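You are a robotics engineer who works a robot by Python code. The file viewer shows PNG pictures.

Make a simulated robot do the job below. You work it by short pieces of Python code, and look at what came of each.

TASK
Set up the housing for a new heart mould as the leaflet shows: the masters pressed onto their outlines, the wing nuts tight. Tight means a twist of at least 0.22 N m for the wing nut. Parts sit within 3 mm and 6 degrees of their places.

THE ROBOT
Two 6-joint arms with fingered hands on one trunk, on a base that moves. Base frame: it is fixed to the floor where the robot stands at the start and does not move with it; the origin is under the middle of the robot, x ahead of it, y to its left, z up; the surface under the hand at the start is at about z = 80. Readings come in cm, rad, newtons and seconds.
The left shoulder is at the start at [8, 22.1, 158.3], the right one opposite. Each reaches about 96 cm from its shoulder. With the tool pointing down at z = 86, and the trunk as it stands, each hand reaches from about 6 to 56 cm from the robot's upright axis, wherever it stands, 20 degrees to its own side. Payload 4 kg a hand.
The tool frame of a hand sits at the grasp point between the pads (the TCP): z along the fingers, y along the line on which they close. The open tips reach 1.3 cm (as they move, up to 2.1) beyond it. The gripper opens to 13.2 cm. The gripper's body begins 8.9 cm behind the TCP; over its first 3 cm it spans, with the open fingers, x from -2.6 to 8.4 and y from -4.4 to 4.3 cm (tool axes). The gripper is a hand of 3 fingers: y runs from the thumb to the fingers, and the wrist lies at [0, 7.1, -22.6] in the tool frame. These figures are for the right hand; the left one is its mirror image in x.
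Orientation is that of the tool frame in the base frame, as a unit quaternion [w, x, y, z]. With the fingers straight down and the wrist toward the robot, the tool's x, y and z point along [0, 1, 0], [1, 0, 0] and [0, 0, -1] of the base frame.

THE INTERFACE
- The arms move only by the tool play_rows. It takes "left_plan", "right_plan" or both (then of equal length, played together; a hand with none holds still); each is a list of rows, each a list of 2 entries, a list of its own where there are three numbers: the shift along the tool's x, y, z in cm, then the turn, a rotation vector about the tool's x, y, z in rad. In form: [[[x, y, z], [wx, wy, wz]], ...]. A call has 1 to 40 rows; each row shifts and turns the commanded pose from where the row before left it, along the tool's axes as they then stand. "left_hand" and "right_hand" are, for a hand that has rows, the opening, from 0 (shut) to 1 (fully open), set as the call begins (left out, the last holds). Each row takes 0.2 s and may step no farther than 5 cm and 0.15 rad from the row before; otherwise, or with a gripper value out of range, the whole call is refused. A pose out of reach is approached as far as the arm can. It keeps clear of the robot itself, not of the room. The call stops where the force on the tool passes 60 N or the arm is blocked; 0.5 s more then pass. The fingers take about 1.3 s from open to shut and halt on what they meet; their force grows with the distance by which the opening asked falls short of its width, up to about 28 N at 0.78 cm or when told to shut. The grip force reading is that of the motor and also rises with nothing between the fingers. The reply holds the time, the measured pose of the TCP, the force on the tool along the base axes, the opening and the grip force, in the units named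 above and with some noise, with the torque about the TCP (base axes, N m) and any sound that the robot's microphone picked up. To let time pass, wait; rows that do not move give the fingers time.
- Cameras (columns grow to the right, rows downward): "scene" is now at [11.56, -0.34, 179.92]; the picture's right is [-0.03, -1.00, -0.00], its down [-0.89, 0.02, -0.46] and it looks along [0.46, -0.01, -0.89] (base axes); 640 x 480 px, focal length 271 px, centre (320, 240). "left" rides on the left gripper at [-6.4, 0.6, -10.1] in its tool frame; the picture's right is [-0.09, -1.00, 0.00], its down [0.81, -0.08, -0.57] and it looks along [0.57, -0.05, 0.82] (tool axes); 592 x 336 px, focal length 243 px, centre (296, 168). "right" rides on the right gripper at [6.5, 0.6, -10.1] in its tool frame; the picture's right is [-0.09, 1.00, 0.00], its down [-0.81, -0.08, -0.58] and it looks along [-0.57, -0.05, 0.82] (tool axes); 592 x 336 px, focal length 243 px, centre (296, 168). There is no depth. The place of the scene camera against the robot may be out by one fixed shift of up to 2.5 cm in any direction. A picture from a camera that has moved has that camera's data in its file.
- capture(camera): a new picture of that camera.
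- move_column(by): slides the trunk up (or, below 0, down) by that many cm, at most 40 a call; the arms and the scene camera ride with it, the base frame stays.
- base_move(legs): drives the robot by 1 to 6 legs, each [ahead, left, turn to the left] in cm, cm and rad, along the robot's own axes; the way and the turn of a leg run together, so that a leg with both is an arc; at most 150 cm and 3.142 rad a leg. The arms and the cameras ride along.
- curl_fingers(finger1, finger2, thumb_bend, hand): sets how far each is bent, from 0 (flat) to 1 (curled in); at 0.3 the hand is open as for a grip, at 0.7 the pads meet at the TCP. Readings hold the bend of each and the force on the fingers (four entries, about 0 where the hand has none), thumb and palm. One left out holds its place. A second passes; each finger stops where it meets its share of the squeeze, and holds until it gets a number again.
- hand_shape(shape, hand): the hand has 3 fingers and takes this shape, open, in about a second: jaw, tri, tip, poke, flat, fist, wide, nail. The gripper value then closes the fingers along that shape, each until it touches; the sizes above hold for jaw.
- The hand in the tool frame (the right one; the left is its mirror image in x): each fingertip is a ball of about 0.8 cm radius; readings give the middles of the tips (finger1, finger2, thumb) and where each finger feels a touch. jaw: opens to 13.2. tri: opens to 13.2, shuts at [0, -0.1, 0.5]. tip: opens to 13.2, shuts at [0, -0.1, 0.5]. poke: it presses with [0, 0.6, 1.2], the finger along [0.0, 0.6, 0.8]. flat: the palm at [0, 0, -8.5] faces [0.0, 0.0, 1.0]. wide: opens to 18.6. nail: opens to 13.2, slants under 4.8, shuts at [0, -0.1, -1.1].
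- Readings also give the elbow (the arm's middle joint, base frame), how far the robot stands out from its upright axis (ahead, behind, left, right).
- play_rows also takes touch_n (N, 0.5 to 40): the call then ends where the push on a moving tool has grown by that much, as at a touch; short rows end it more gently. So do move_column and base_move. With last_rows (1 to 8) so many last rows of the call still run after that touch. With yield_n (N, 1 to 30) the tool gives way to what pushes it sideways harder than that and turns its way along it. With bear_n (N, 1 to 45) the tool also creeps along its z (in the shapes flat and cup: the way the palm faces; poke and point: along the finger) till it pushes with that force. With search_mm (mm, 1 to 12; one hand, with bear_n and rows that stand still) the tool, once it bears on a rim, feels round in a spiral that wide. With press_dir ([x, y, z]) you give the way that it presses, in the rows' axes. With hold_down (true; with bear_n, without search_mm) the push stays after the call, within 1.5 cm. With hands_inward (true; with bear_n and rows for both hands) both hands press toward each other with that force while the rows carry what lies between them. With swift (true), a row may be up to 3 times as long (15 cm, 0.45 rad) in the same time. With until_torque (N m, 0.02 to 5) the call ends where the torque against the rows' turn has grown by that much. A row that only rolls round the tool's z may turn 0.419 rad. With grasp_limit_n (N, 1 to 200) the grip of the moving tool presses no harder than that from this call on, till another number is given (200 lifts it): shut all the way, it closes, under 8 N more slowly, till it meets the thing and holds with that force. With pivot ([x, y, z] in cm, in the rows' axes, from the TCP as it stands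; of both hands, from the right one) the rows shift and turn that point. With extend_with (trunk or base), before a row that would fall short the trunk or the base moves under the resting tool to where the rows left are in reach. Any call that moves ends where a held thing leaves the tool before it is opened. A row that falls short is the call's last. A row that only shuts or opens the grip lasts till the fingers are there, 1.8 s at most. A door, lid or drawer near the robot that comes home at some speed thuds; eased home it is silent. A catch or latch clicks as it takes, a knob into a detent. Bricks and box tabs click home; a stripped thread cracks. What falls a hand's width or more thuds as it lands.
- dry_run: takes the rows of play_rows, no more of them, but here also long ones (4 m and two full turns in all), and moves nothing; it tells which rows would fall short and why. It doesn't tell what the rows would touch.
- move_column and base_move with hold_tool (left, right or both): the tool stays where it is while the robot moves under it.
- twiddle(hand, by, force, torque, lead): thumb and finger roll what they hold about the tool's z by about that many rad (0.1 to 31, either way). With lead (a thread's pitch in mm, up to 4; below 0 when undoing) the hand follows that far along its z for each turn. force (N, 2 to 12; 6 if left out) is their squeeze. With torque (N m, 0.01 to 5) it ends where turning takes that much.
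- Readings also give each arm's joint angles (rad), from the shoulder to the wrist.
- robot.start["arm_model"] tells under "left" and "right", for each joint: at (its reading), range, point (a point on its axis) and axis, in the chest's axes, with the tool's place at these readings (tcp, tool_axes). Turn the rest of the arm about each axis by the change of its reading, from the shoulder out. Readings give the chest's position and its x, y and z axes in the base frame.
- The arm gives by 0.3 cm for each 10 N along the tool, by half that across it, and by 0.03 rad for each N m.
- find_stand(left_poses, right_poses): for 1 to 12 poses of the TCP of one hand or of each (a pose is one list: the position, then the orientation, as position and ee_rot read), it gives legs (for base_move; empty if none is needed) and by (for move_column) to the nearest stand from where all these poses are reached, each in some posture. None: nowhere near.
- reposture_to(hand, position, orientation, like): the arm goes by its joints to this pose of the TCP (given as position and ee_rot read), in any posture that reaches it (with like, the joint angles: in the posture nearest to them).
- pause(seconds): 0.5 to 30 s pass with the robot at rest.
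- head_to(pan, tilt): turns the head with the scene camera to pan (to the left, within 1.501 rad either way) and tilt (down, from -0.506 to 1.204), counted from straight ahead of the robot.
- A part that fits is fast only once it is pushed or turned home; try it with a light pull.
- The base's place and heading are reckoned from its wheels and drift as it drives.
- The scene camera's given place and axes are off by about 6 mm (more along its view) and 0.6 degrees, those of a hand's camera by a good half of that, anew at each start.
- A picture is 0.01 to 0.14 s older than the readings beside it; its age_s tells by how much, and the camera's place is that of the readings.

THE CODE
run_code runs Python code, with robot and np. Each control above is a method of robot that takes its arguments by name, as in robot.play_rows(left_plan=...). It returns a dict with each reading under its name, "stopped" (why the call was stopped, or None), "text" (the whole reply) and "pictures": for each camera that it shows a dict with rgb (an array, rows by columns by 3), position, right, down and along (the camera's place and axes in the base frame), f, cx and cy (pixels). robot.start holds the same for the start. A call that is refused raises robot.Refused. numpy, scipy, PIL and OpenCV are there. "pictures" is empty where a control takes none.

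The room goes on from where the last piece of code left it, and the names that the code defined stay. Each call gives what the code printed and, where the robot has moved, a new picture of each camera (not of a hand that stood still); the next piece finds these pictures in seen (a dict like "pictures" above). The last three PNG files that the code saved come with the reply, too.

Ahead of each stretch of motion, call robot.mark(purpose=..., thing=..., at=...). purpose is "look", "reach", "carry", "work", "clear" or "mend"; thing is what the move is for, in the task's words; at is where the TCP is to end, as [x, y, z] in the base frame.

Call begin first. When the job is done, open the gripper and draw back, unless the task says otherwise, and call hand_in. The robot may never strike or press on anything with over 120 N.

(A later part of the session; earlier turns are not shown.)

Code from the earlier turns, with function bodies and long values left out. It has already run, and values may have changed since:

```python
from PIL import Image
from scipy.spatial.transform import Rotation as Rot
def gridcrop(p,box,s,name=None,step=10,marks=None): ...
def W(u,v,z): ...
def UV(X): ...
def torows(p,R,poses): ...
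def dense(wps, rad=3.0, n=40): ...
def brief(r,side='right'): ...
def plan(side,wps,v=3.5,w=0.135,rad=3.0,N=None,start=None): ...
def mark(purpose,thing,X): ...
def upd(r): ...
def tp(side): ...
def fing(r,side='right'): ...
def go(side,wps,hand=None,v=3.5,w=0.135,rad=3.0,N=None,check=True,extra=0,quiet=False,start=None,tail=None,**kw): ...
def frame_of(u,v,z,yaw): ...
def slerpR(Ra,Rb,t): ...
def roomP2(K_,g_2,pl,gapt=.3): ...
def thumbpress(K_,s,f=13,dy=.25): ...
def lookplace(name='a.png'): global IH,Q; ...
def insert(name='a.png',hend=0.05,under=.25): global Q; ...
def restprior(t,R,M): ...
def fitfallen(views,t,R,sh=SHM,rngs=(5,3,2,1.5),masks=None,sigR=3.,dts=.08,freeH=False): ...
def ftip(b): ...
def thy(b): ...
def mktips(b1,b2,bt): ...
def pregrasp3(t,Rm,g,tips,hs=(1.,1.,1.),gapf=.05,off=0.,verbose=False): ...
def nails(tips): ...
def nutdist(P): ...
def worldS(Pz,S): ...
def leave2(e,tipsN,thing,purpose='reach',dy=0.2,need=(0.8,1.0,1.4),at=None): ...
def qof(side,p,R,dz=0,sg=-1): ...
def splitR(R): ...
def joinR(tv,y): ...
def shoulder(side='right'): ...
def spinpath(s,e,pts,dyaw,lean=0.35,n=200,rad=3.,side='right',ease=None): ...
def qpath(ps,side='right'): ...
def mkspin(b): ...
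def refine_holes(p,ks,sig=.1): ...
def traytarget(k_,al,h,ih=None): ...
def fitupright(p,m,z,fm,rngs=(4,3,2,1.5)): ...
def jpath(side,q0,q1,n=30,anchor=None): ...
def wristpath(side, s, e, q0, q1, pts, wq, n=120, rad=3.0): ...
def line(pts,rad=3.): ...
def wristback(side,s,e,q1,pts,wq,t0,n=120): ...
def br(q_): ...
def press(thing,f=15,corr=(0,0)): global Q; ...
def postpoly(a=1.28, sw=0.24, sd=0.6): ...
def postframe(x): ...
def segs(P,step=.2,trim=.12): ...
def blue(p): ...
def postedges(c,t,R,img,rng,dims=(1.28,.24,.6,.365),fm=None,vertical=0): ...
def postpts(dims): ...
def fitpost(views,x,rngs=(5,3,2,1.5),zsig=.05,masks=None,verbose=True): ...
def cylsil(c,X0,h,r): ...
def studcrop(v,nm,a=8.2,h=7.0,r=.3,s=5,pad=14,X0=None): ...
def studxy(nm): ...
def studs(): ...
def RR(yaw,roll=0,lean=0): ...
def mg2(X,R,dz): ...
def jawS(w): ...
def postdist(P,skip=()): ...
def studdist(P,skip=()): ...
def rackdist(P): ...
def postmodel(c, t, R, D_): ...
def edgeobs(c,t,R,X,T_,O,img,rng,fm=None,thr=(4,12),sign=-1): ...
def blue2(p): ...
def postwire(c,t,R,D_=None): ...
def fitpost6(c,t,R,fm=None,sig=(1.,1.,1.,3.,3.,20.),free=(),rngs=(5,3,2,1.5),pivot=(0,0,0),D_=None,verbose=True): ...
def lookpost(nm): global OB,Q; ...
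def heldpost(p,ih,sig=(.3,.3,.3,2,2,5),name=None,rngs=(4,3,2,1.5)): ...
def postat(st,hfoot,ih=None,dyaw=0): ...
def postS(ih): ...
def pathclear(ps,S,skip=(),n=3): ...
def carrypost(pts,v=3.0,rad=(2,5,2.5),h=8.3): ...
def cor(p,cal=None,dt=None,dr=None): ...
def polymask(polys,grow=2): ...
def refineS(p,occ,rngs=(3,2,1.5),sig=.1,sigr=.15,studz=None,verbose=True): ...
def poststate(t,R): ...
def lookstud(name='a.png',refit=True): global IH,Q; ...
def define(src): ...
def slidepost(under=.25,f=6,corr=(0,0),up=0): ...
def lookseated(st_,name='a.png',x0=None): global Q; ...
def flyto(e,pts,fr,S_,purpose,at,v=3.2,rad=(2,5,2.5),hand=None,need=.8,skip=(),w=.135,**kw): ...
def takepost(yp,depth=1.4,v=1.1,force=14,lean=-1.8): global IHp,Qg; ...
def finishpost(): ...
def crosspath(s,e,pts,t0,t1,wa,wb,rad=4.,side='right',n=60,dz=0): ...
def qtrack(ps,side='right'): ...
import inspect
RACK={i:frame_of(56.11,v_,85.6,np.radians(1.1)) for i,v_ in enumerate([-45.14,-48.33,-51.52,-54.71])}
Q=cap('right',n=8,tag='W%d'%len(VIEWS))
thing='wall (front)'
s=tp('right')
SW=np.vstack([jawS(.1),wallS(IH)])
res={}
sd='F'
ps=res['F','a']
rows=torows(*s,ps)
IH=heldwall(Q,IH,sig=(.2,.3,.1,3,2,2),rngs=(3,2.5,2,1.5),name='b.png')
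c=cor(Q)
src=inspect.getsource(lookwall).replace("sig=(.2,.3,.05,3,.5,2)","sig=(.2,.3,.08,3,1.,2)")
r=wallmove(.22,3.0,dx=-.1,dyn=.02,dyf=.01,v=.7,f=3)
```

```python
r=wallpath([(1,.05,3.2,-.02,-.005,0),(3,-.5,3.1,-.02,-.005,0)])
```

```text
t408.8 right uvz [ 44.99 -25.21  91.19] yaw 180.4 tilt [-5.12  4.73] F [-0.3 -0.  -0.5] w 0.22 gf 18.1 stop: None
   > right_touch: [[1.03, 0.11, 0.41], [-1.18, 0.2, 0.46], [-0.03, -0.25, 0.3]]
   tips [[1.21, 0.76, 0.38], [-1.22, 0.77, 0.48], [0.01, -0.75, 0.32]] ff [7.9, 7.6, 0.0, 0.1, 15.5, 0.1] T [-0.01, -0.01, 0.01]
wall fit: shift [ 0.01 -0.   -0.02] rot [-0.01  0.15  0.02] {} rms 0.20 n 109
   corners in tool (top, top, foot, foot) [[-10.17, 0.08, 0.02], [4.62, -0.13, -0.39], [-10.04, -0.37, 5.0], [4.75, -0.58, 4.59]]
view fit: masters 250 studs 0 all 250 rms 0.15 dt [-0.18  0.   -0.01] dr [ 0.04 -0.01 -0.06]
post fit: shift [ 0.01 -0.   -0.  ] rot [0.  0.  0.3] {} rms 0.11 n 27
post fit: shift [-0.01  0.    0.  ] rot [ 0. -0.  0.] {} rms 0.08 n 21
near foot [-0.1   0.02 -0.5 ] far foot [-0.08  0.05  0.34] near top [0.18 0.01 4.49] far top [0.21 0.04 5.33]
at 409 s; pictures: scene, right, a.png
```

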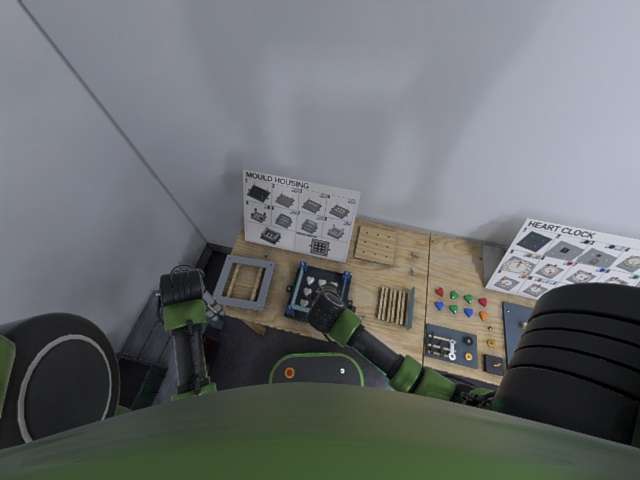

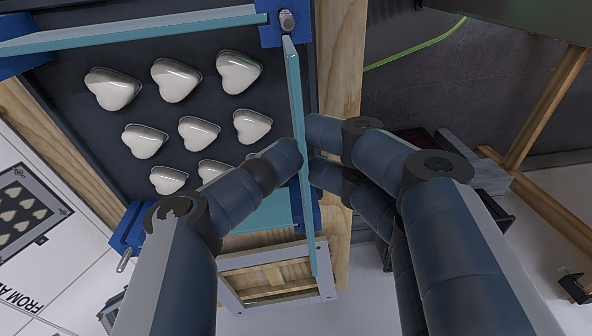

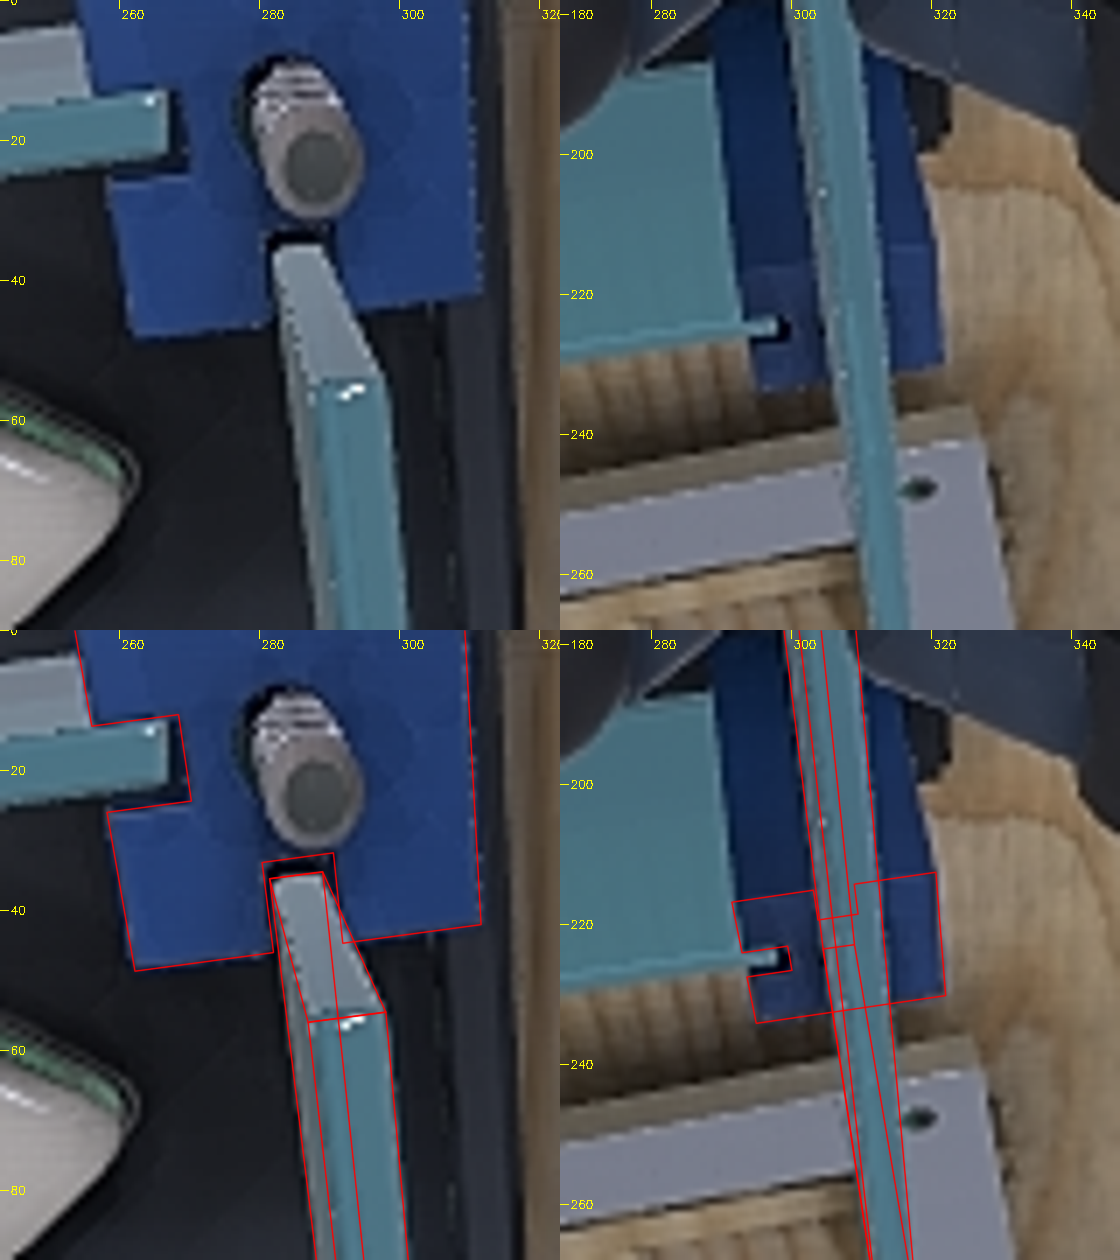

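```python
r=wallpath([(2,-.6,3.1,.02,0,.01),(3,-.75,1.2,.02,0,.01)])
```

```text
t410.2 right uvz [ 44.92 -25.15  90.81] yaw 180.5 tilt [-5.34  2.79] F [-0.8  0.6 -0.1] w 0.23 gf 18.3 stop: None
   > right_touch: [[1.07, 0.06, 0.4], [-1.3, 0.22, 0.4], [-0.01, -0.14, 0.26]]
   tips [[1.21, 0.76, 0.38], [-1.22, 0.77, 0.48], [0.01, -0.75, 0.32]] ff [7.6, 8.4, 0.0, 0.0, 16.1, 0.1] T [0.04, 0.02, -0.01]
wall fit: shift [-0.01  0.01 -0.02] rot [-0.25  0.53 -0.43] {} rms 0.19 n 110
   corners in tool (top, top, foot, foot) [[-10.18, -0.01, -0.06], [4.62, -0.11, -0.33], [-10.09, -0.43, 4.92], [4.7, -0.54, 4.65]]
view fit: masters 224 studs 0 all 226 rms 0.16 dt [-0.12  0.01 -0.12] dr [ 0.03  0.02 -0.  ]
post fit: shift [-0.04 -0.01 -0.  ] rot [-0.   0.  -0.3] {} rms 0.12 n 36
post fit: shift [-0.01 -0.01  0.  ] rot [0.  0.  0.1] {} rms 0.10 n 21
near foot [-0.03 -0.02 -0.91] far foot [-0.02  0.04 -0.43] near top [0.13 0.02 4.09] far top [0.14 0.08 4.57]
at 410 s; pictures: scene, right, a.png
```

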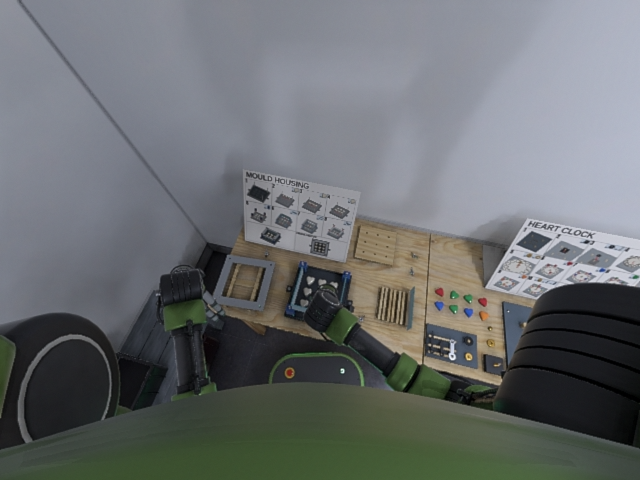

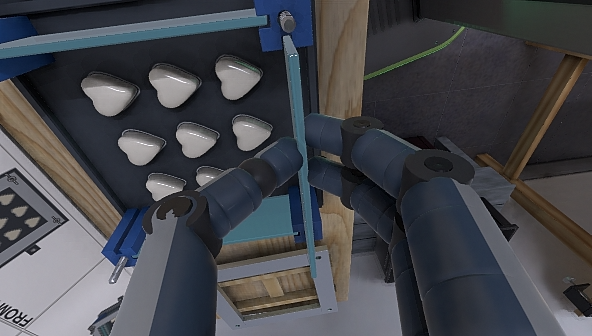

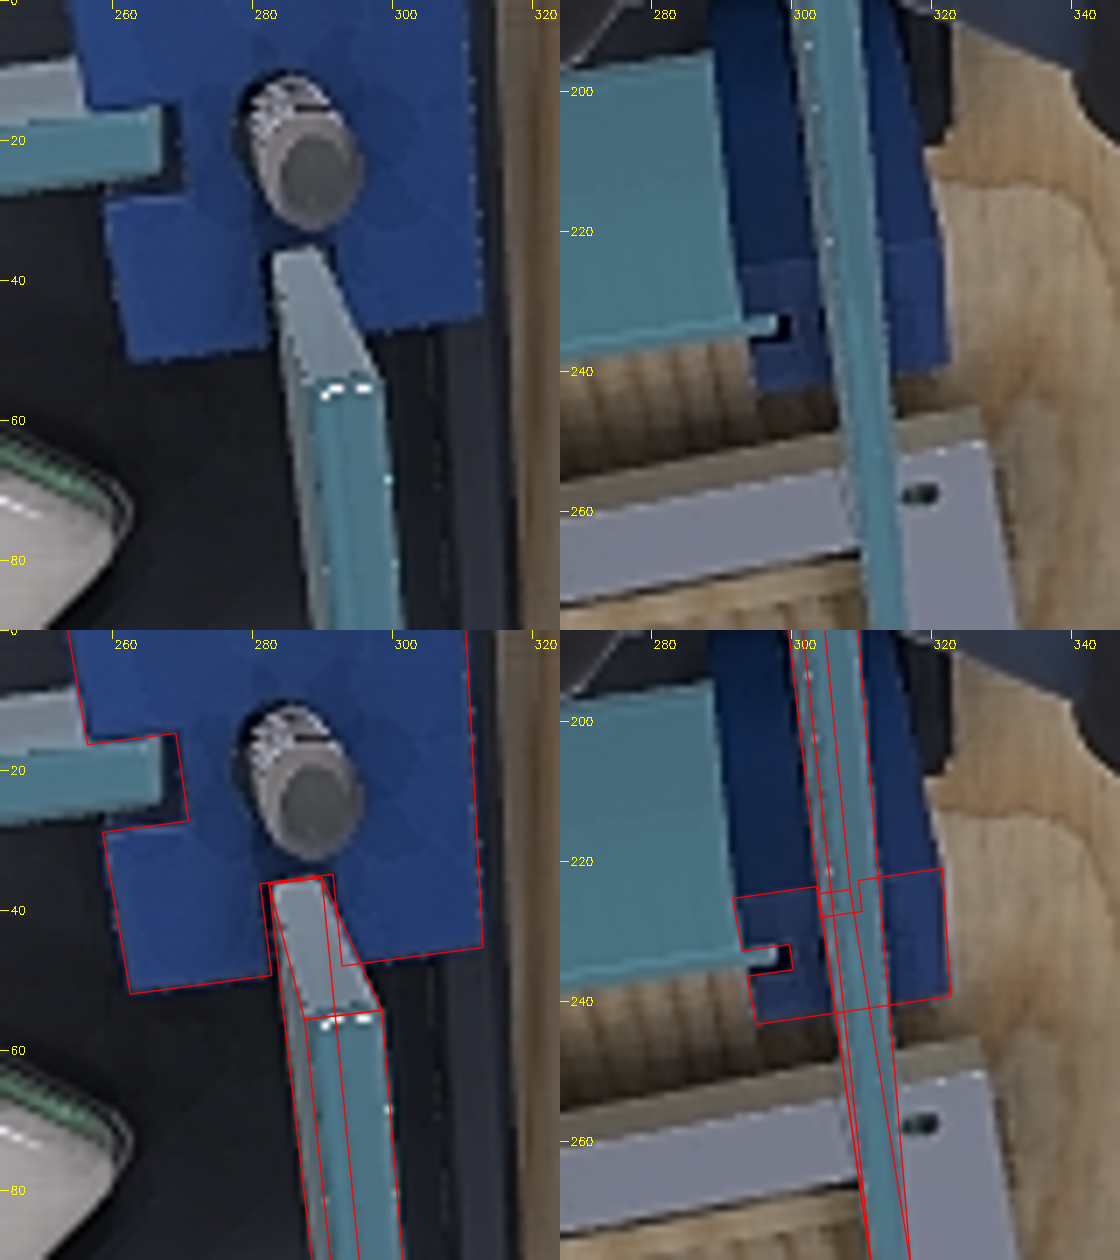

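```python
define('''
def walldown(name='a.png'):
    global Q
    r=wallpath([(2,-1.7,.3,0,0,0),(6,-4.7,0,0,0,0),(3,-5.3,0,0,0,0)],f=3.5,look=False)
    Q=cap('right',n=6,tag='W%d'%len(VIEWS)); Q['dt']=W(-.13,0,-.08); c=cor(Q); print(wallstate(c['t'],c['R']))
    Image.fromarray(np.hstack([gridcrop(Q,(250,10,350,110),7,None,step=20),gridcrop(Q,(265,220,365,320),7,None,step=20)])).save(name); return r
''')
r=walldown()
```

```text
t412.8 right uvz [ 44.92 -25.1   86.41] yaw 180.9 tilt [-4.96  1.08] F [ 0.  -0.3  1.2] w 0.26 gf 17.9 stop: None
   > right_touch: [[1.13, 0.09, 0.4], [-1.21, 0.18, 0.47], [0.01, -0.33, 0.32]]
   tips [[1.21, 0.76, 0.38], [-1.22, 0.77, 0.48], [0.01, -0.75, 0.32]] ff [8.2, 8.5, 0.0, 0.0, 16.6, 0.0] T [-0.01, 0.03, 0.03]
near foot [ 0.07  0.04 -5.13] far foot [ 0.07 -0.04 -5.08] near top [ 0.08  0.05 -0.13] far top [ 0.08 -0.03 -0.08]
at 413 s; pictures: scene, right, a.png
```

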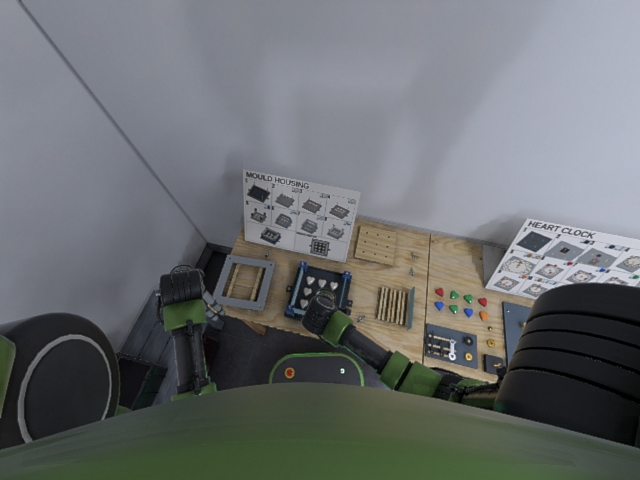

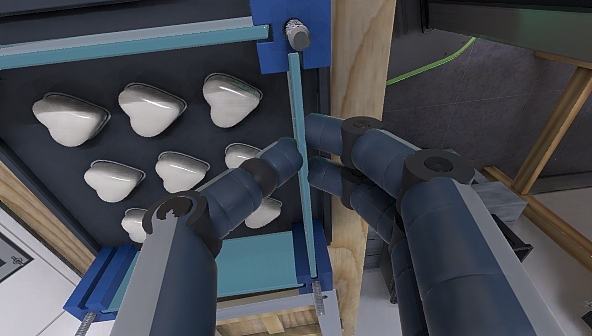

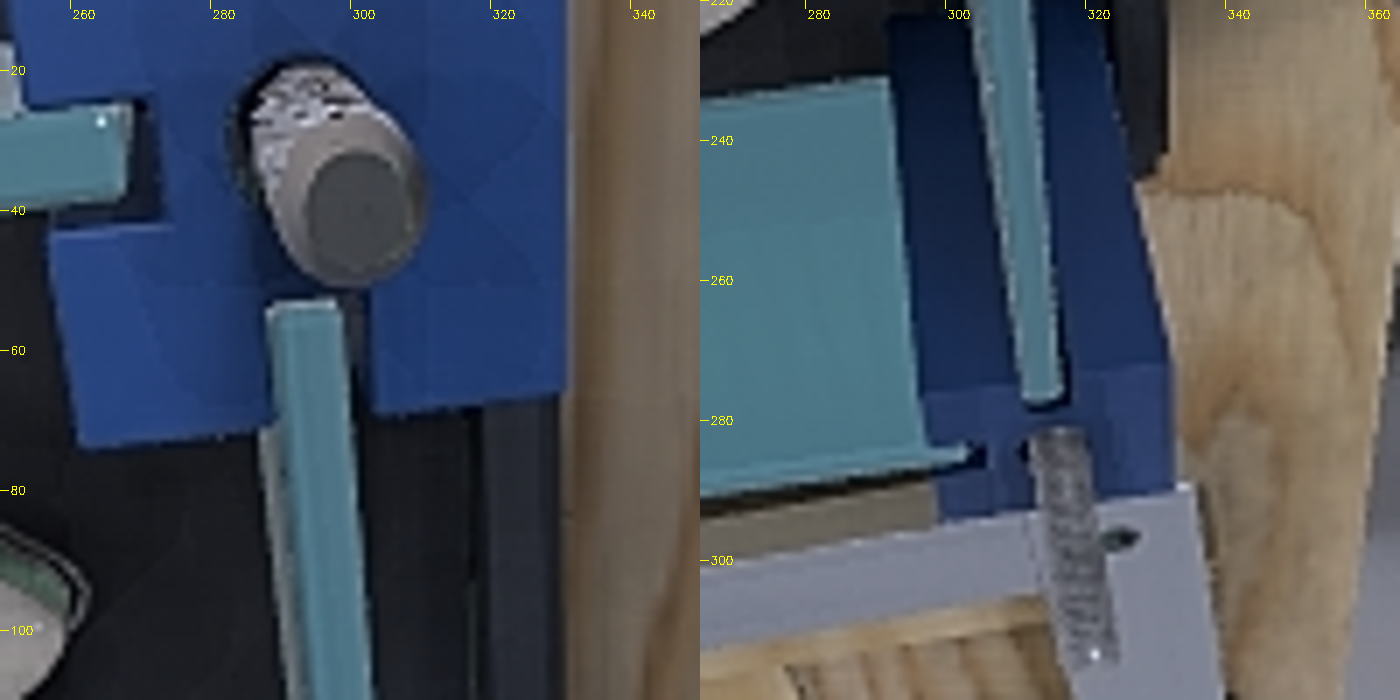

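```python
Qr=releasewall()
Image.fromarray(np.hstack([gridcrop(Qr,(250,10,350,110),7,None,step=20),gridcrop(Qr,(265,220,365,320),7,None,step=20)])).save('b.png')
thing='wall (back)'; t,R=tp('right'); RACK[3]=frame_of(56.17,-54.76,85.57,np.radians(181.1))
e=(W(56.17-2.85+.13,-54.8,88.0),RR(91.1,0,-4))
r=flyto(e,[t+[0,0,5.2],W(48.5,-37,91.8),W(53.2,-53,89.8)],[0,.45,.95],jawS(1.0),'reach',W(53.3,-54.8,85.4),rad=(1.5,4,1.5),need=.8)
print(np.round(r['right_joint angles'],2)); lookrack(3)
```

```text
t414.0 right uvz [ 44.89 -25.04  86.35] yaw 180.7 tilt [-5.02  1.13] F [-0.8  0.1 -0.7] w 0.9 gf 0.0 stop: None
   > left_mean force: [0.02, -0.32, -0.11]
   > right_mean force: [0.0, -0.1, 0.86]
   tips [[1.24, 1.17, 0.48], [-1.23, 1.16, 0.47], [0.04, -1.32, 0.44]] ff [0.0, 0.0, 0.0, 0.1, 0.0, 0.1] T [0.01, 0.01, 0.03]
15 clear stud/post/leaf/rack [ 1.3  2.2 20.3  1.1] ends [ 3.3  2.2 20.   1.1] margin 0.29
t417.6 right uvz [ 53.36 -54.89  88.2 ] yaw 91.0 tilt [-0.13  3.67] F [-0.  -0.1 -0.8] w 0.98 gf 0.1 stop: None
[ 0.26 -0.35  0.    1.76  2.5   1.44  1.67]
wall fit: shift [ 0.2   0.19 -0.04] rot [ 0.79 -0.01  0.24] {} rms 0.30 n 116
[ 55.97 -54.95  85.53]
at 418 s; pictures: scene, right, b.png, a.png
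```

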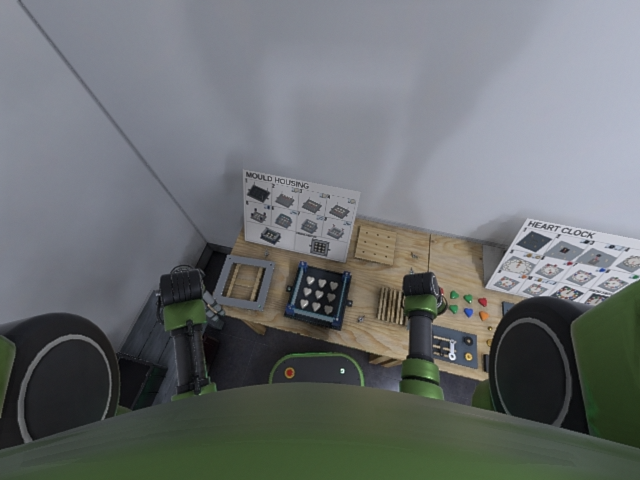

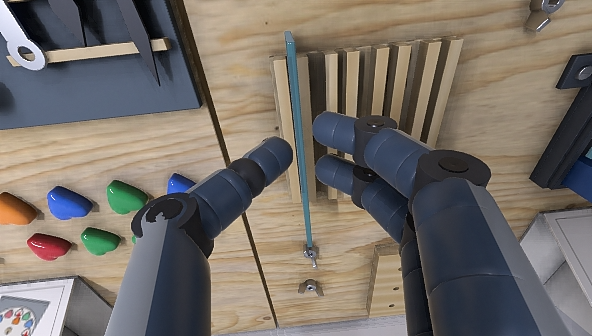

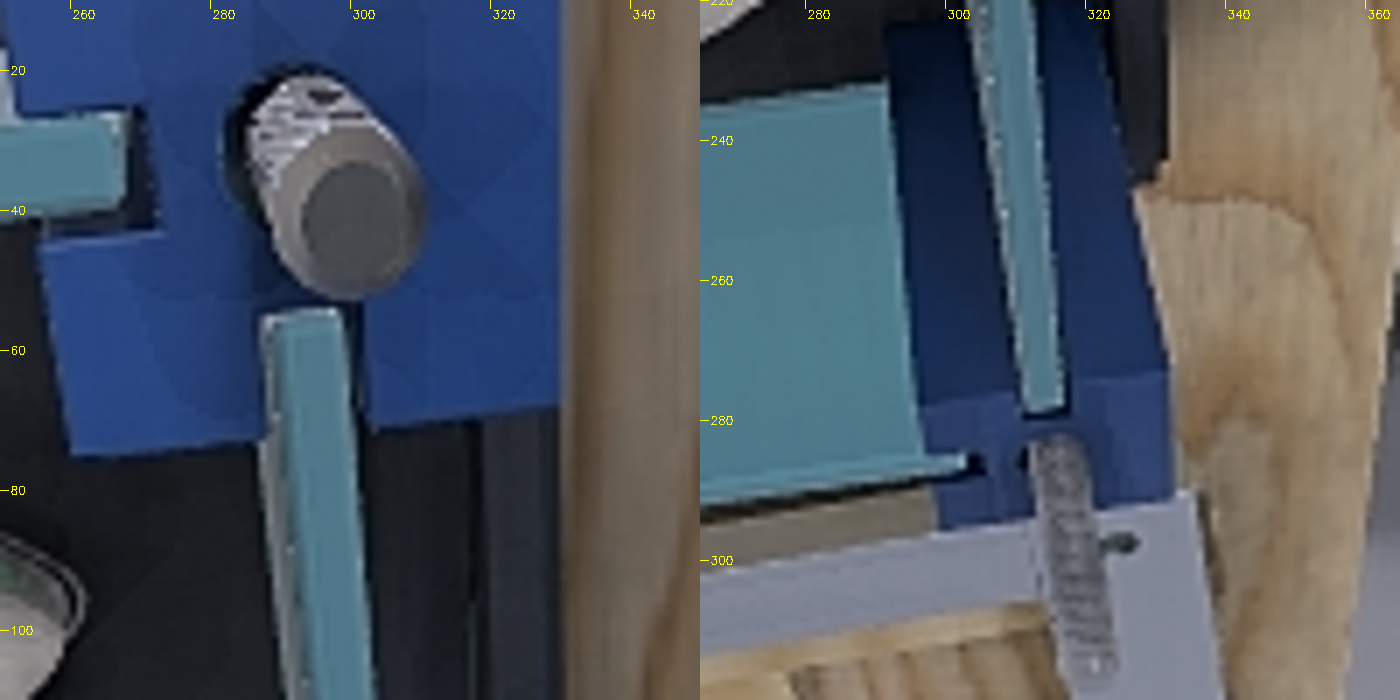

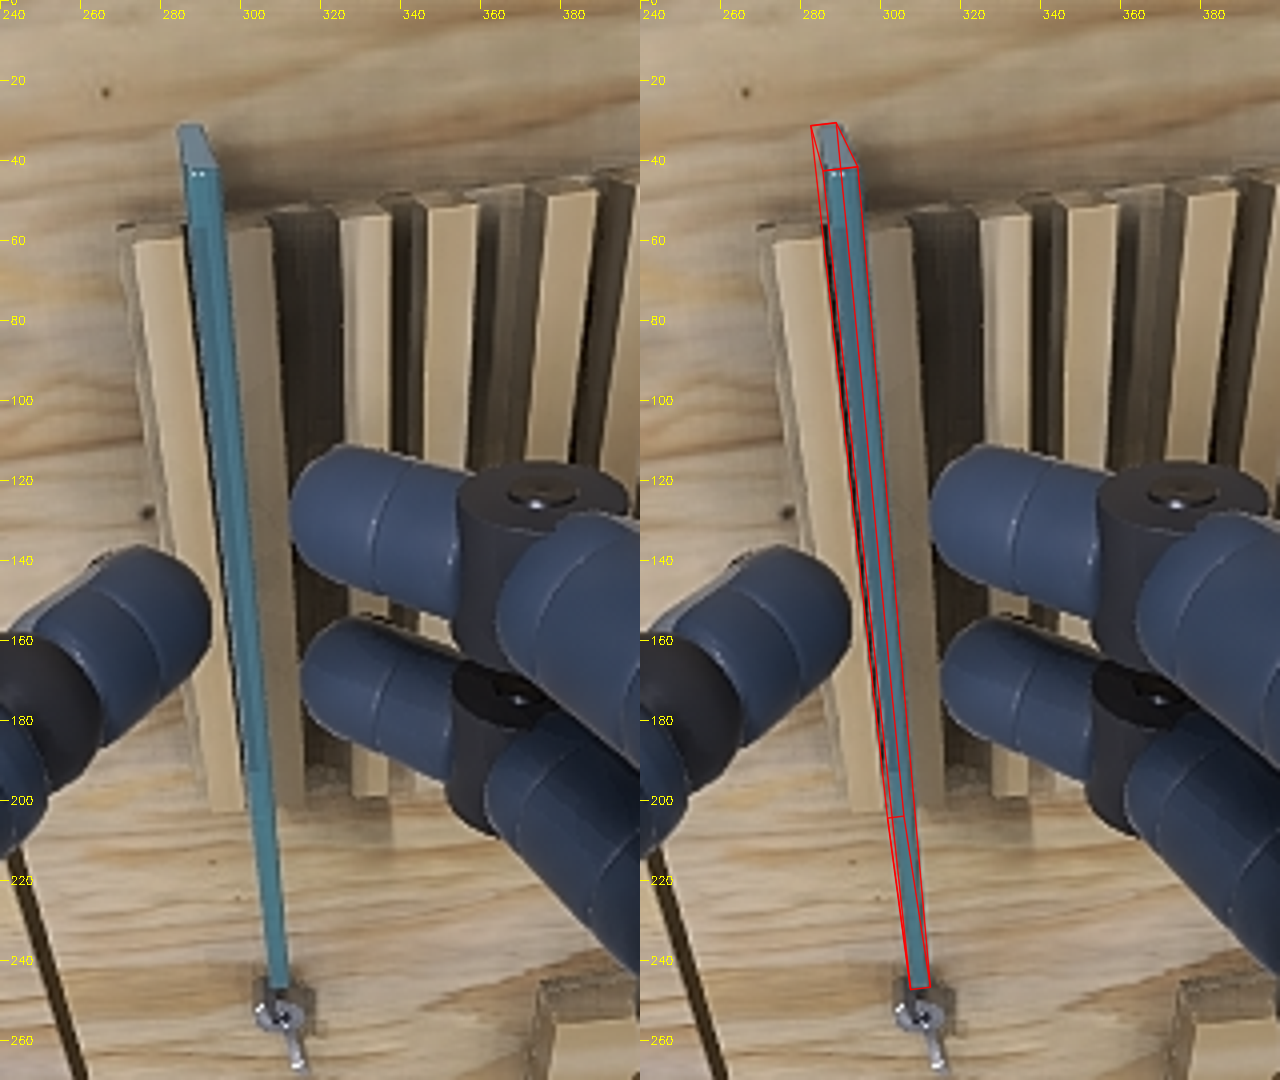

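```python
r=takewall(RACK[3],91.2,off=0,dz=-.15)
top=(IH[0][2]); print('top z in tool',top)
if r['stopped'] is None and top<.1 and max(r['right_finger forces'])<.6: r=shutwall()
sd='B'; s=tp('right'); e=wallat(sd,2.9,3); SW=np.vstack([jawS(.1),wallS(IH)])
wps=[(s[0]+[0,0,3.0],s[1]),(s[0]+[0,0,10]+W(1.2,5,0),slerpR(s[1],e[1],.22)),(e[0]+W(-.8,-4,0.4),slerpR(s[1],e[1],.92)),e]
s0,ps,rows=plan('right',wps,v=3.0,rad=[1,4,1],start=s)
print(len(ps),pathclear(ps[2:],SW),[round(float(qof('right',*p_,sg=1)[1]),2) for p_ in ps],qof('right',*wallat(sd,-5.3),sg=1)); print(robot.dry_run(right_plan=rows)['text'][:200])
```

```text
t419.1 right uvz [ 53.23 -55.16  85.37] yaw 91.1 tilt [-0.11  3.64] F [-1.  -0.5 -0.2] w 0.98 gf 0.1 stop: None
   tips [[1.17, 1.23, 0.5], [-1.16, 1.37, 0.49], [0.02, -1.34, 0.4]] ff [0.0, 0.0, 0.0, 0.1, 0.0, 0.0] T [0.03, -0.01, 0.02]
wall fit: shift [-0.03 -0.13  0.18] rot [-0.75  0.09  0.15] {} rms 0.32 n 118
   corners in tool (top, top, foot, foot) [[-10.28, 0.22, -0.32], [4.52, 0.15, -0.31], [-10.28, -0.13, 4.66], [4.52, -0.21, 4.68]]
top z in tool -0.31710553680662545
t420.1 right uvz [ 53.24 -55.15  85.36] yaw 91.1 tilt [-0.1   3.66] F [ 0.4 -0.  -0.1] w 0.05 gf 17.7 stop: None
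   > left_mean force: [-0.16, -0.07, -0.13]
   > right_mean force: [0.13, 0.09, 0.11]
   > right_touch: [[1.14, 0.33, 0.57], [-1.17, 0.35, 0.48], [-0.04, -0.11, 0.38]]
   tips [[1.18, 0.8, 0.48], [-1.21, 0.83, 0.51], [0.0, -0.8, 0.3]] ff [7.5, 7.4, 0.1, 0.1, 14.6, 0.0] T [0.05, 0.02, -0.01]
wall fit: shift [-0.    0.14 -0.01] rot [-2.04 -0.12 -0.06] {} rms 0.26 n 110
   corners in tool (top, top, foot, foot) [[-10.28, 0.05, -0.3], [4.52, -0.01, -0.32], [-10.28, -0.13, 4.69], [4.52, -0.19, 4.68]]
15 [0.4 2.7 9.8 2. ] [0.36, 0.36, 0.35, 0.35, 0.34, 0.33, 0.32, 0.31, 0.29, 0.27, 0.24, 0.21, 0.17, 0.16, 0.15] (array([-0.4804882 , -0.02000545,  0.        ,  1.39263488,  2.59482858,
        0.93317703,  0.98334586]), np.float64(0.26751141536231016))
every row is in reach
right fingertips at the last pose, as now bent (base frame): [[65.0, -10.1, 94.2], [64.3, -7.8, 94.3], [66.2, -8.5, 94.4]]
at 420 s; pictures: scene, right, a.png
```

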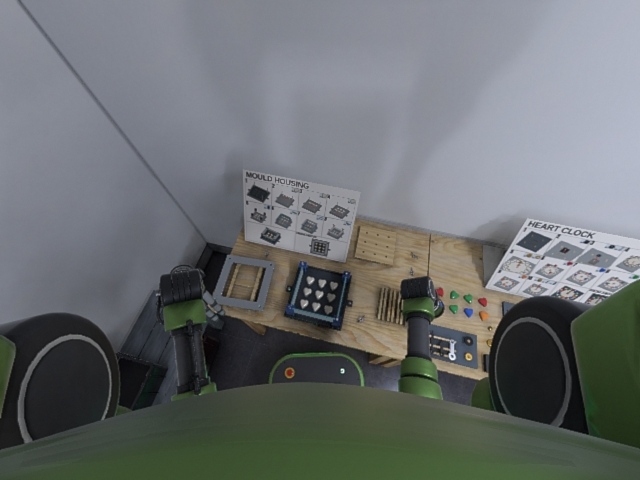

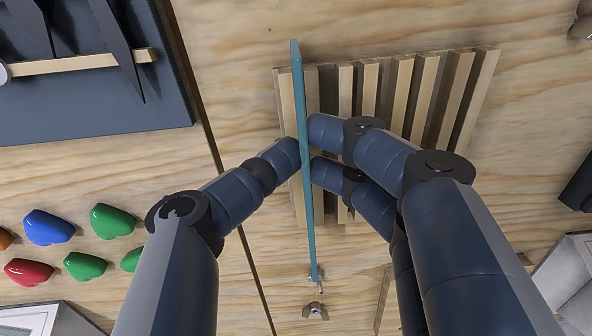

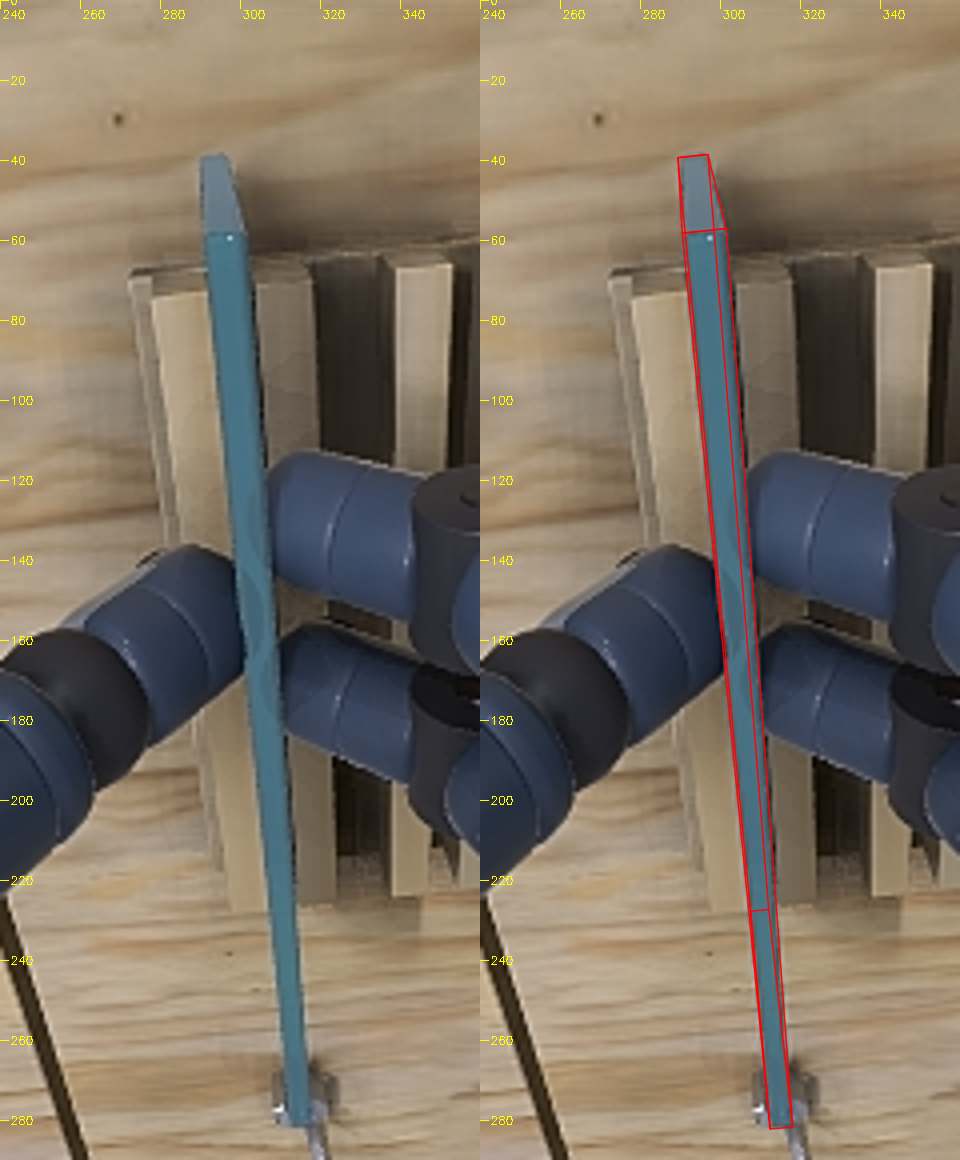

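```python
wps=[(s[0]+[0,0,3.0],s[1]),(s[0]+[0,0,10.3]+W(1.2,5,0),slerpR(s[1],e[1],.22)),(e[0]+W(-.8,-4,0.9),slerpR(s[1],e[1],.92)),e]
mark('carry',thing,wallat(sd,-5)[0])
r=go('right',wps,v=3.0,rad=[1,4,1],start=s); fing(r)
lookwall(rngs=(5,3,2,1.5,1.2))
```

```text
t423.8 right uvz [ 61.16 -25.06  94.79] yaw 181.4 tilt [-1.9  3.5] F [0.2 0.5 1. ] w 0.06 gf 18.3 stop: None
   > right_touch: [[1.14, 0.12, 0.5], [-1.2, 0.32, 0.44], [0.0, -0.13, 0.39]]
   tips [[1.18, 0.8, 0.48], [-1.21, 0.83, 0.51], [0.04, -0.62, 0.21]] ff [8.3, 7.9, 0.1, 0.1, 16.1, 0.0] T [-0.01, -0.01, -0.02]
wall fit: shift [0.01 0.05 0.11] rot [ 0.88 -0.85  0.51] {} rms 0.35 n 110
   corners in tool (top, top, foot, foot) [[-10.28, 0.1, -0.26], [4.51, -0.08, -0.5], [-10.2, -0.15, 4.73], [4.59, -0.33, 4.49]]
view fit: masters 158 studs 0 all 160 rms 0.18 dt [-0.06  0.09 -0.08] dr [0.03 0.   0.02]
post fit: shift [-0.03 -0.01  0.  ] rot [-0.   0.  -0.6] {} rms 0.07 n 22
post fit: shift [0.01 0.01 0.  ] rot [-0.  -0.   0.4] {} rms 0.07 n 26
near foot [-0.09  0.04  3.25] far foot [-0.08 -0.2   3.94] near top [ 0.14 -0.05  8.25] far top [ 0.16 -0.29  8.93]
at 424 s; pictures: scene, right, a.png
```

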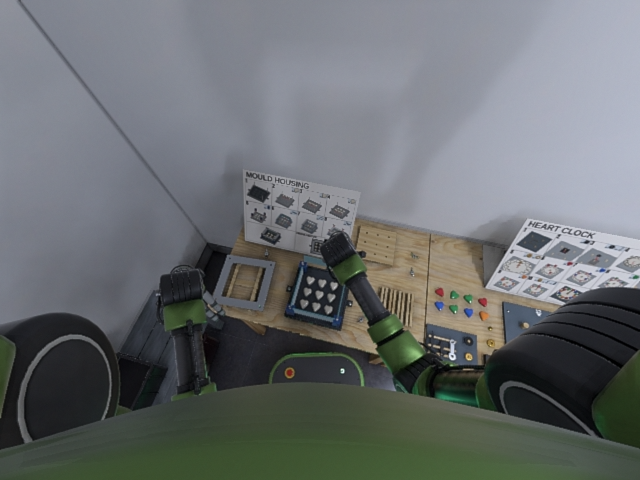

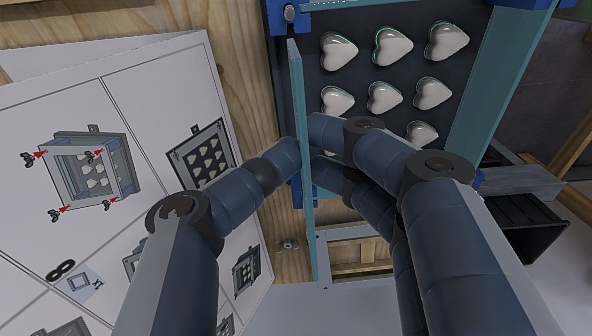

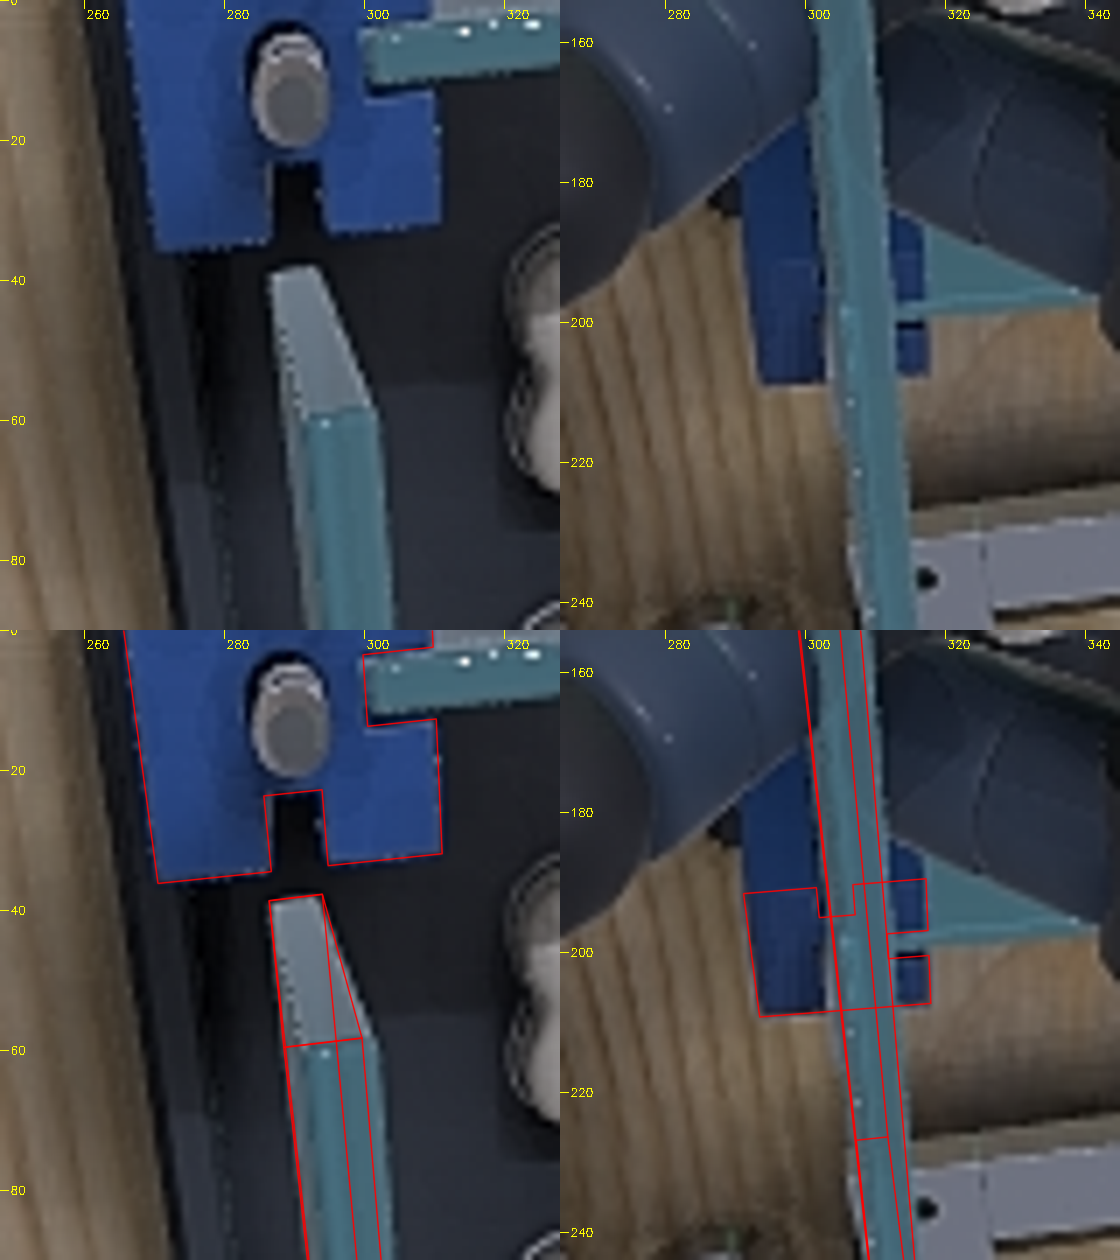

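```python
R_=IH[1]@Rot.from_rotvec([np.radians(1.3),0,np.radians(-.5)]).as_matrix(); t_=IH[0]+[0,.03,0]
IH=heldwall(Q,(t_,R_),sig=(.2,.3,.1,3,1,2),rngs=(2.5,2,1.5,1.2),name='b.png'); c=cor(Q); print(wallstate(c['t'],c['R']))
```

```text
wall fit: shift [-0. -0. -0.] rot [-0.27 -0.01  0.26] {} rms 0.27 n 107
   corners in tool (top, top, foot, foot) [[-10.28, 0.11, -0.25], [4.51, -0.01, -0.5], [-10.21, -0.23, 4.73], [4.59, -0.35, 4.49]]
near foot [-0.1   0.06  3.25] far foot [-0.08 -0.12  3.94] near top [ 0.14 -0.12  8.24] far top [ 0.15 -0.3   8.93]
at 424 s; pictures: b.png
```

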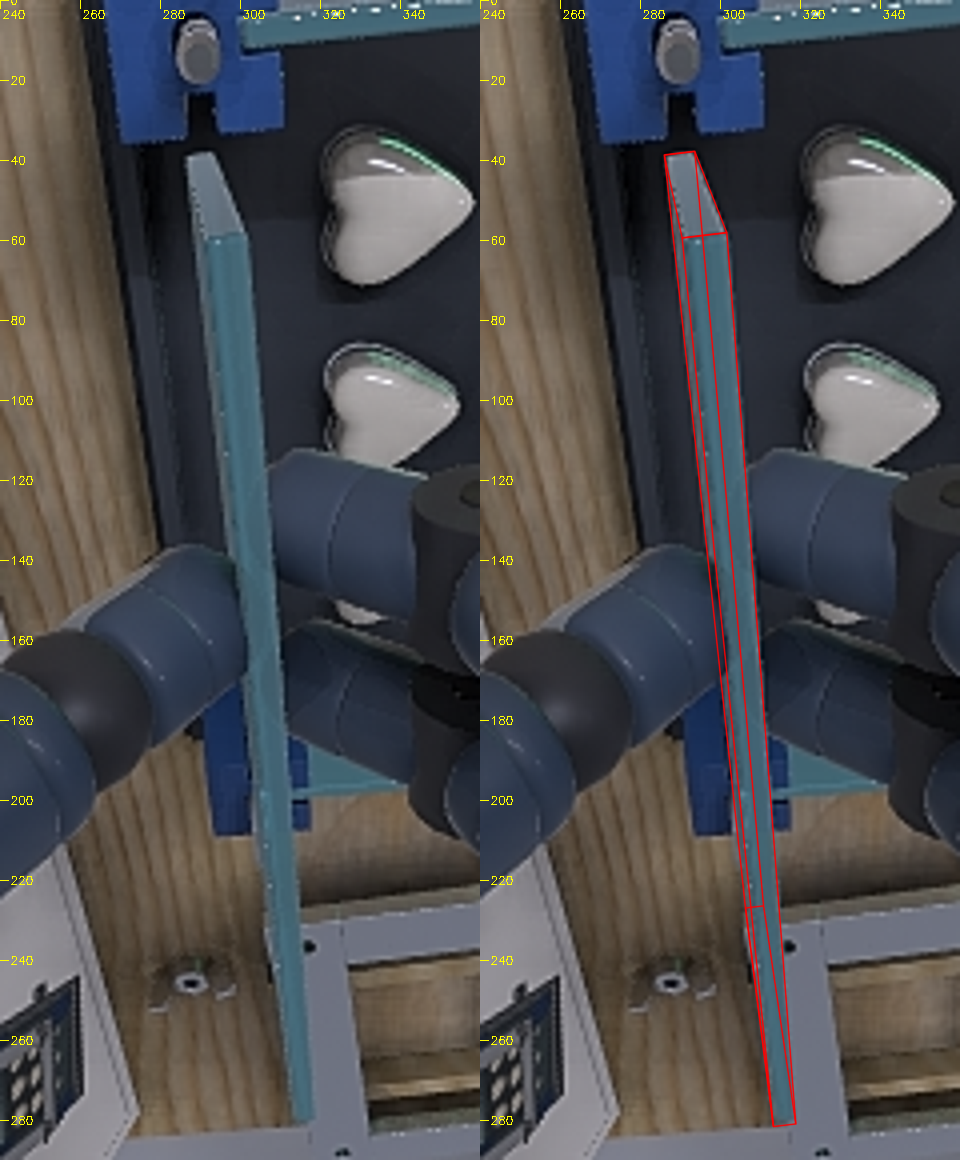

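```python
r=wallmove(.25,3.0,dx=-.12,v=.7,f=3)
```

```text
t425.8 right uvz [ 61.37 -24.88  91.88] yaw 181.0 tilt [-4.01  3.43] F [ 0.5  0.1 -0.8] w 0.06 gf 17.8 stop: None
   > right_touch: [[1.03, 0.1, 0.61], [-1.17, 0.31, 0.31], [0.01, -0.11, 0.39]]
   tips [[1.18, 0.8, 0.48], [-1.21, 0.83, 0.51], [0.04, -0.62, 0.21]] ff [8.2, 7.7, 0.0, 0.1, 16.0, 0.1] T [-0.01, -0.01, 0.04]
wall fit: shift [-0.01 -0.01 -0.08] rot [ 0.16 -0.07  0.01] {} rms 0.26 n 108
   corners in tool (top, top, foot, foot) [[-10.3, 0.11, -0.16], [4.5, -0.01, -0.42], [-10.21, -0.25, 4.82], [4.59, -0.36, 4.56]]
view fit: masters 167 studs 0 all 175 rms 0.19 dt [-0.06  0.02 -0.11] dr [-0.    0.01  0.  ]
post fit: shift [ 0.   -0.01 -0.  ] rot [-0.  0. -0.] {} rms 0.11 n 33
post fit: shift [ 0.02 -0.01 -0.  ] rot [-0.  0. -0.] {} rms 0.07 n 22
near foot [-0.2   0.06  0.24] far foot [-0.18  0.03  0.89] near top [0.02 0.05 5.23] far top [0.04 0.02 5.88]
at 426 s; pictures: scene, right, a.png
```

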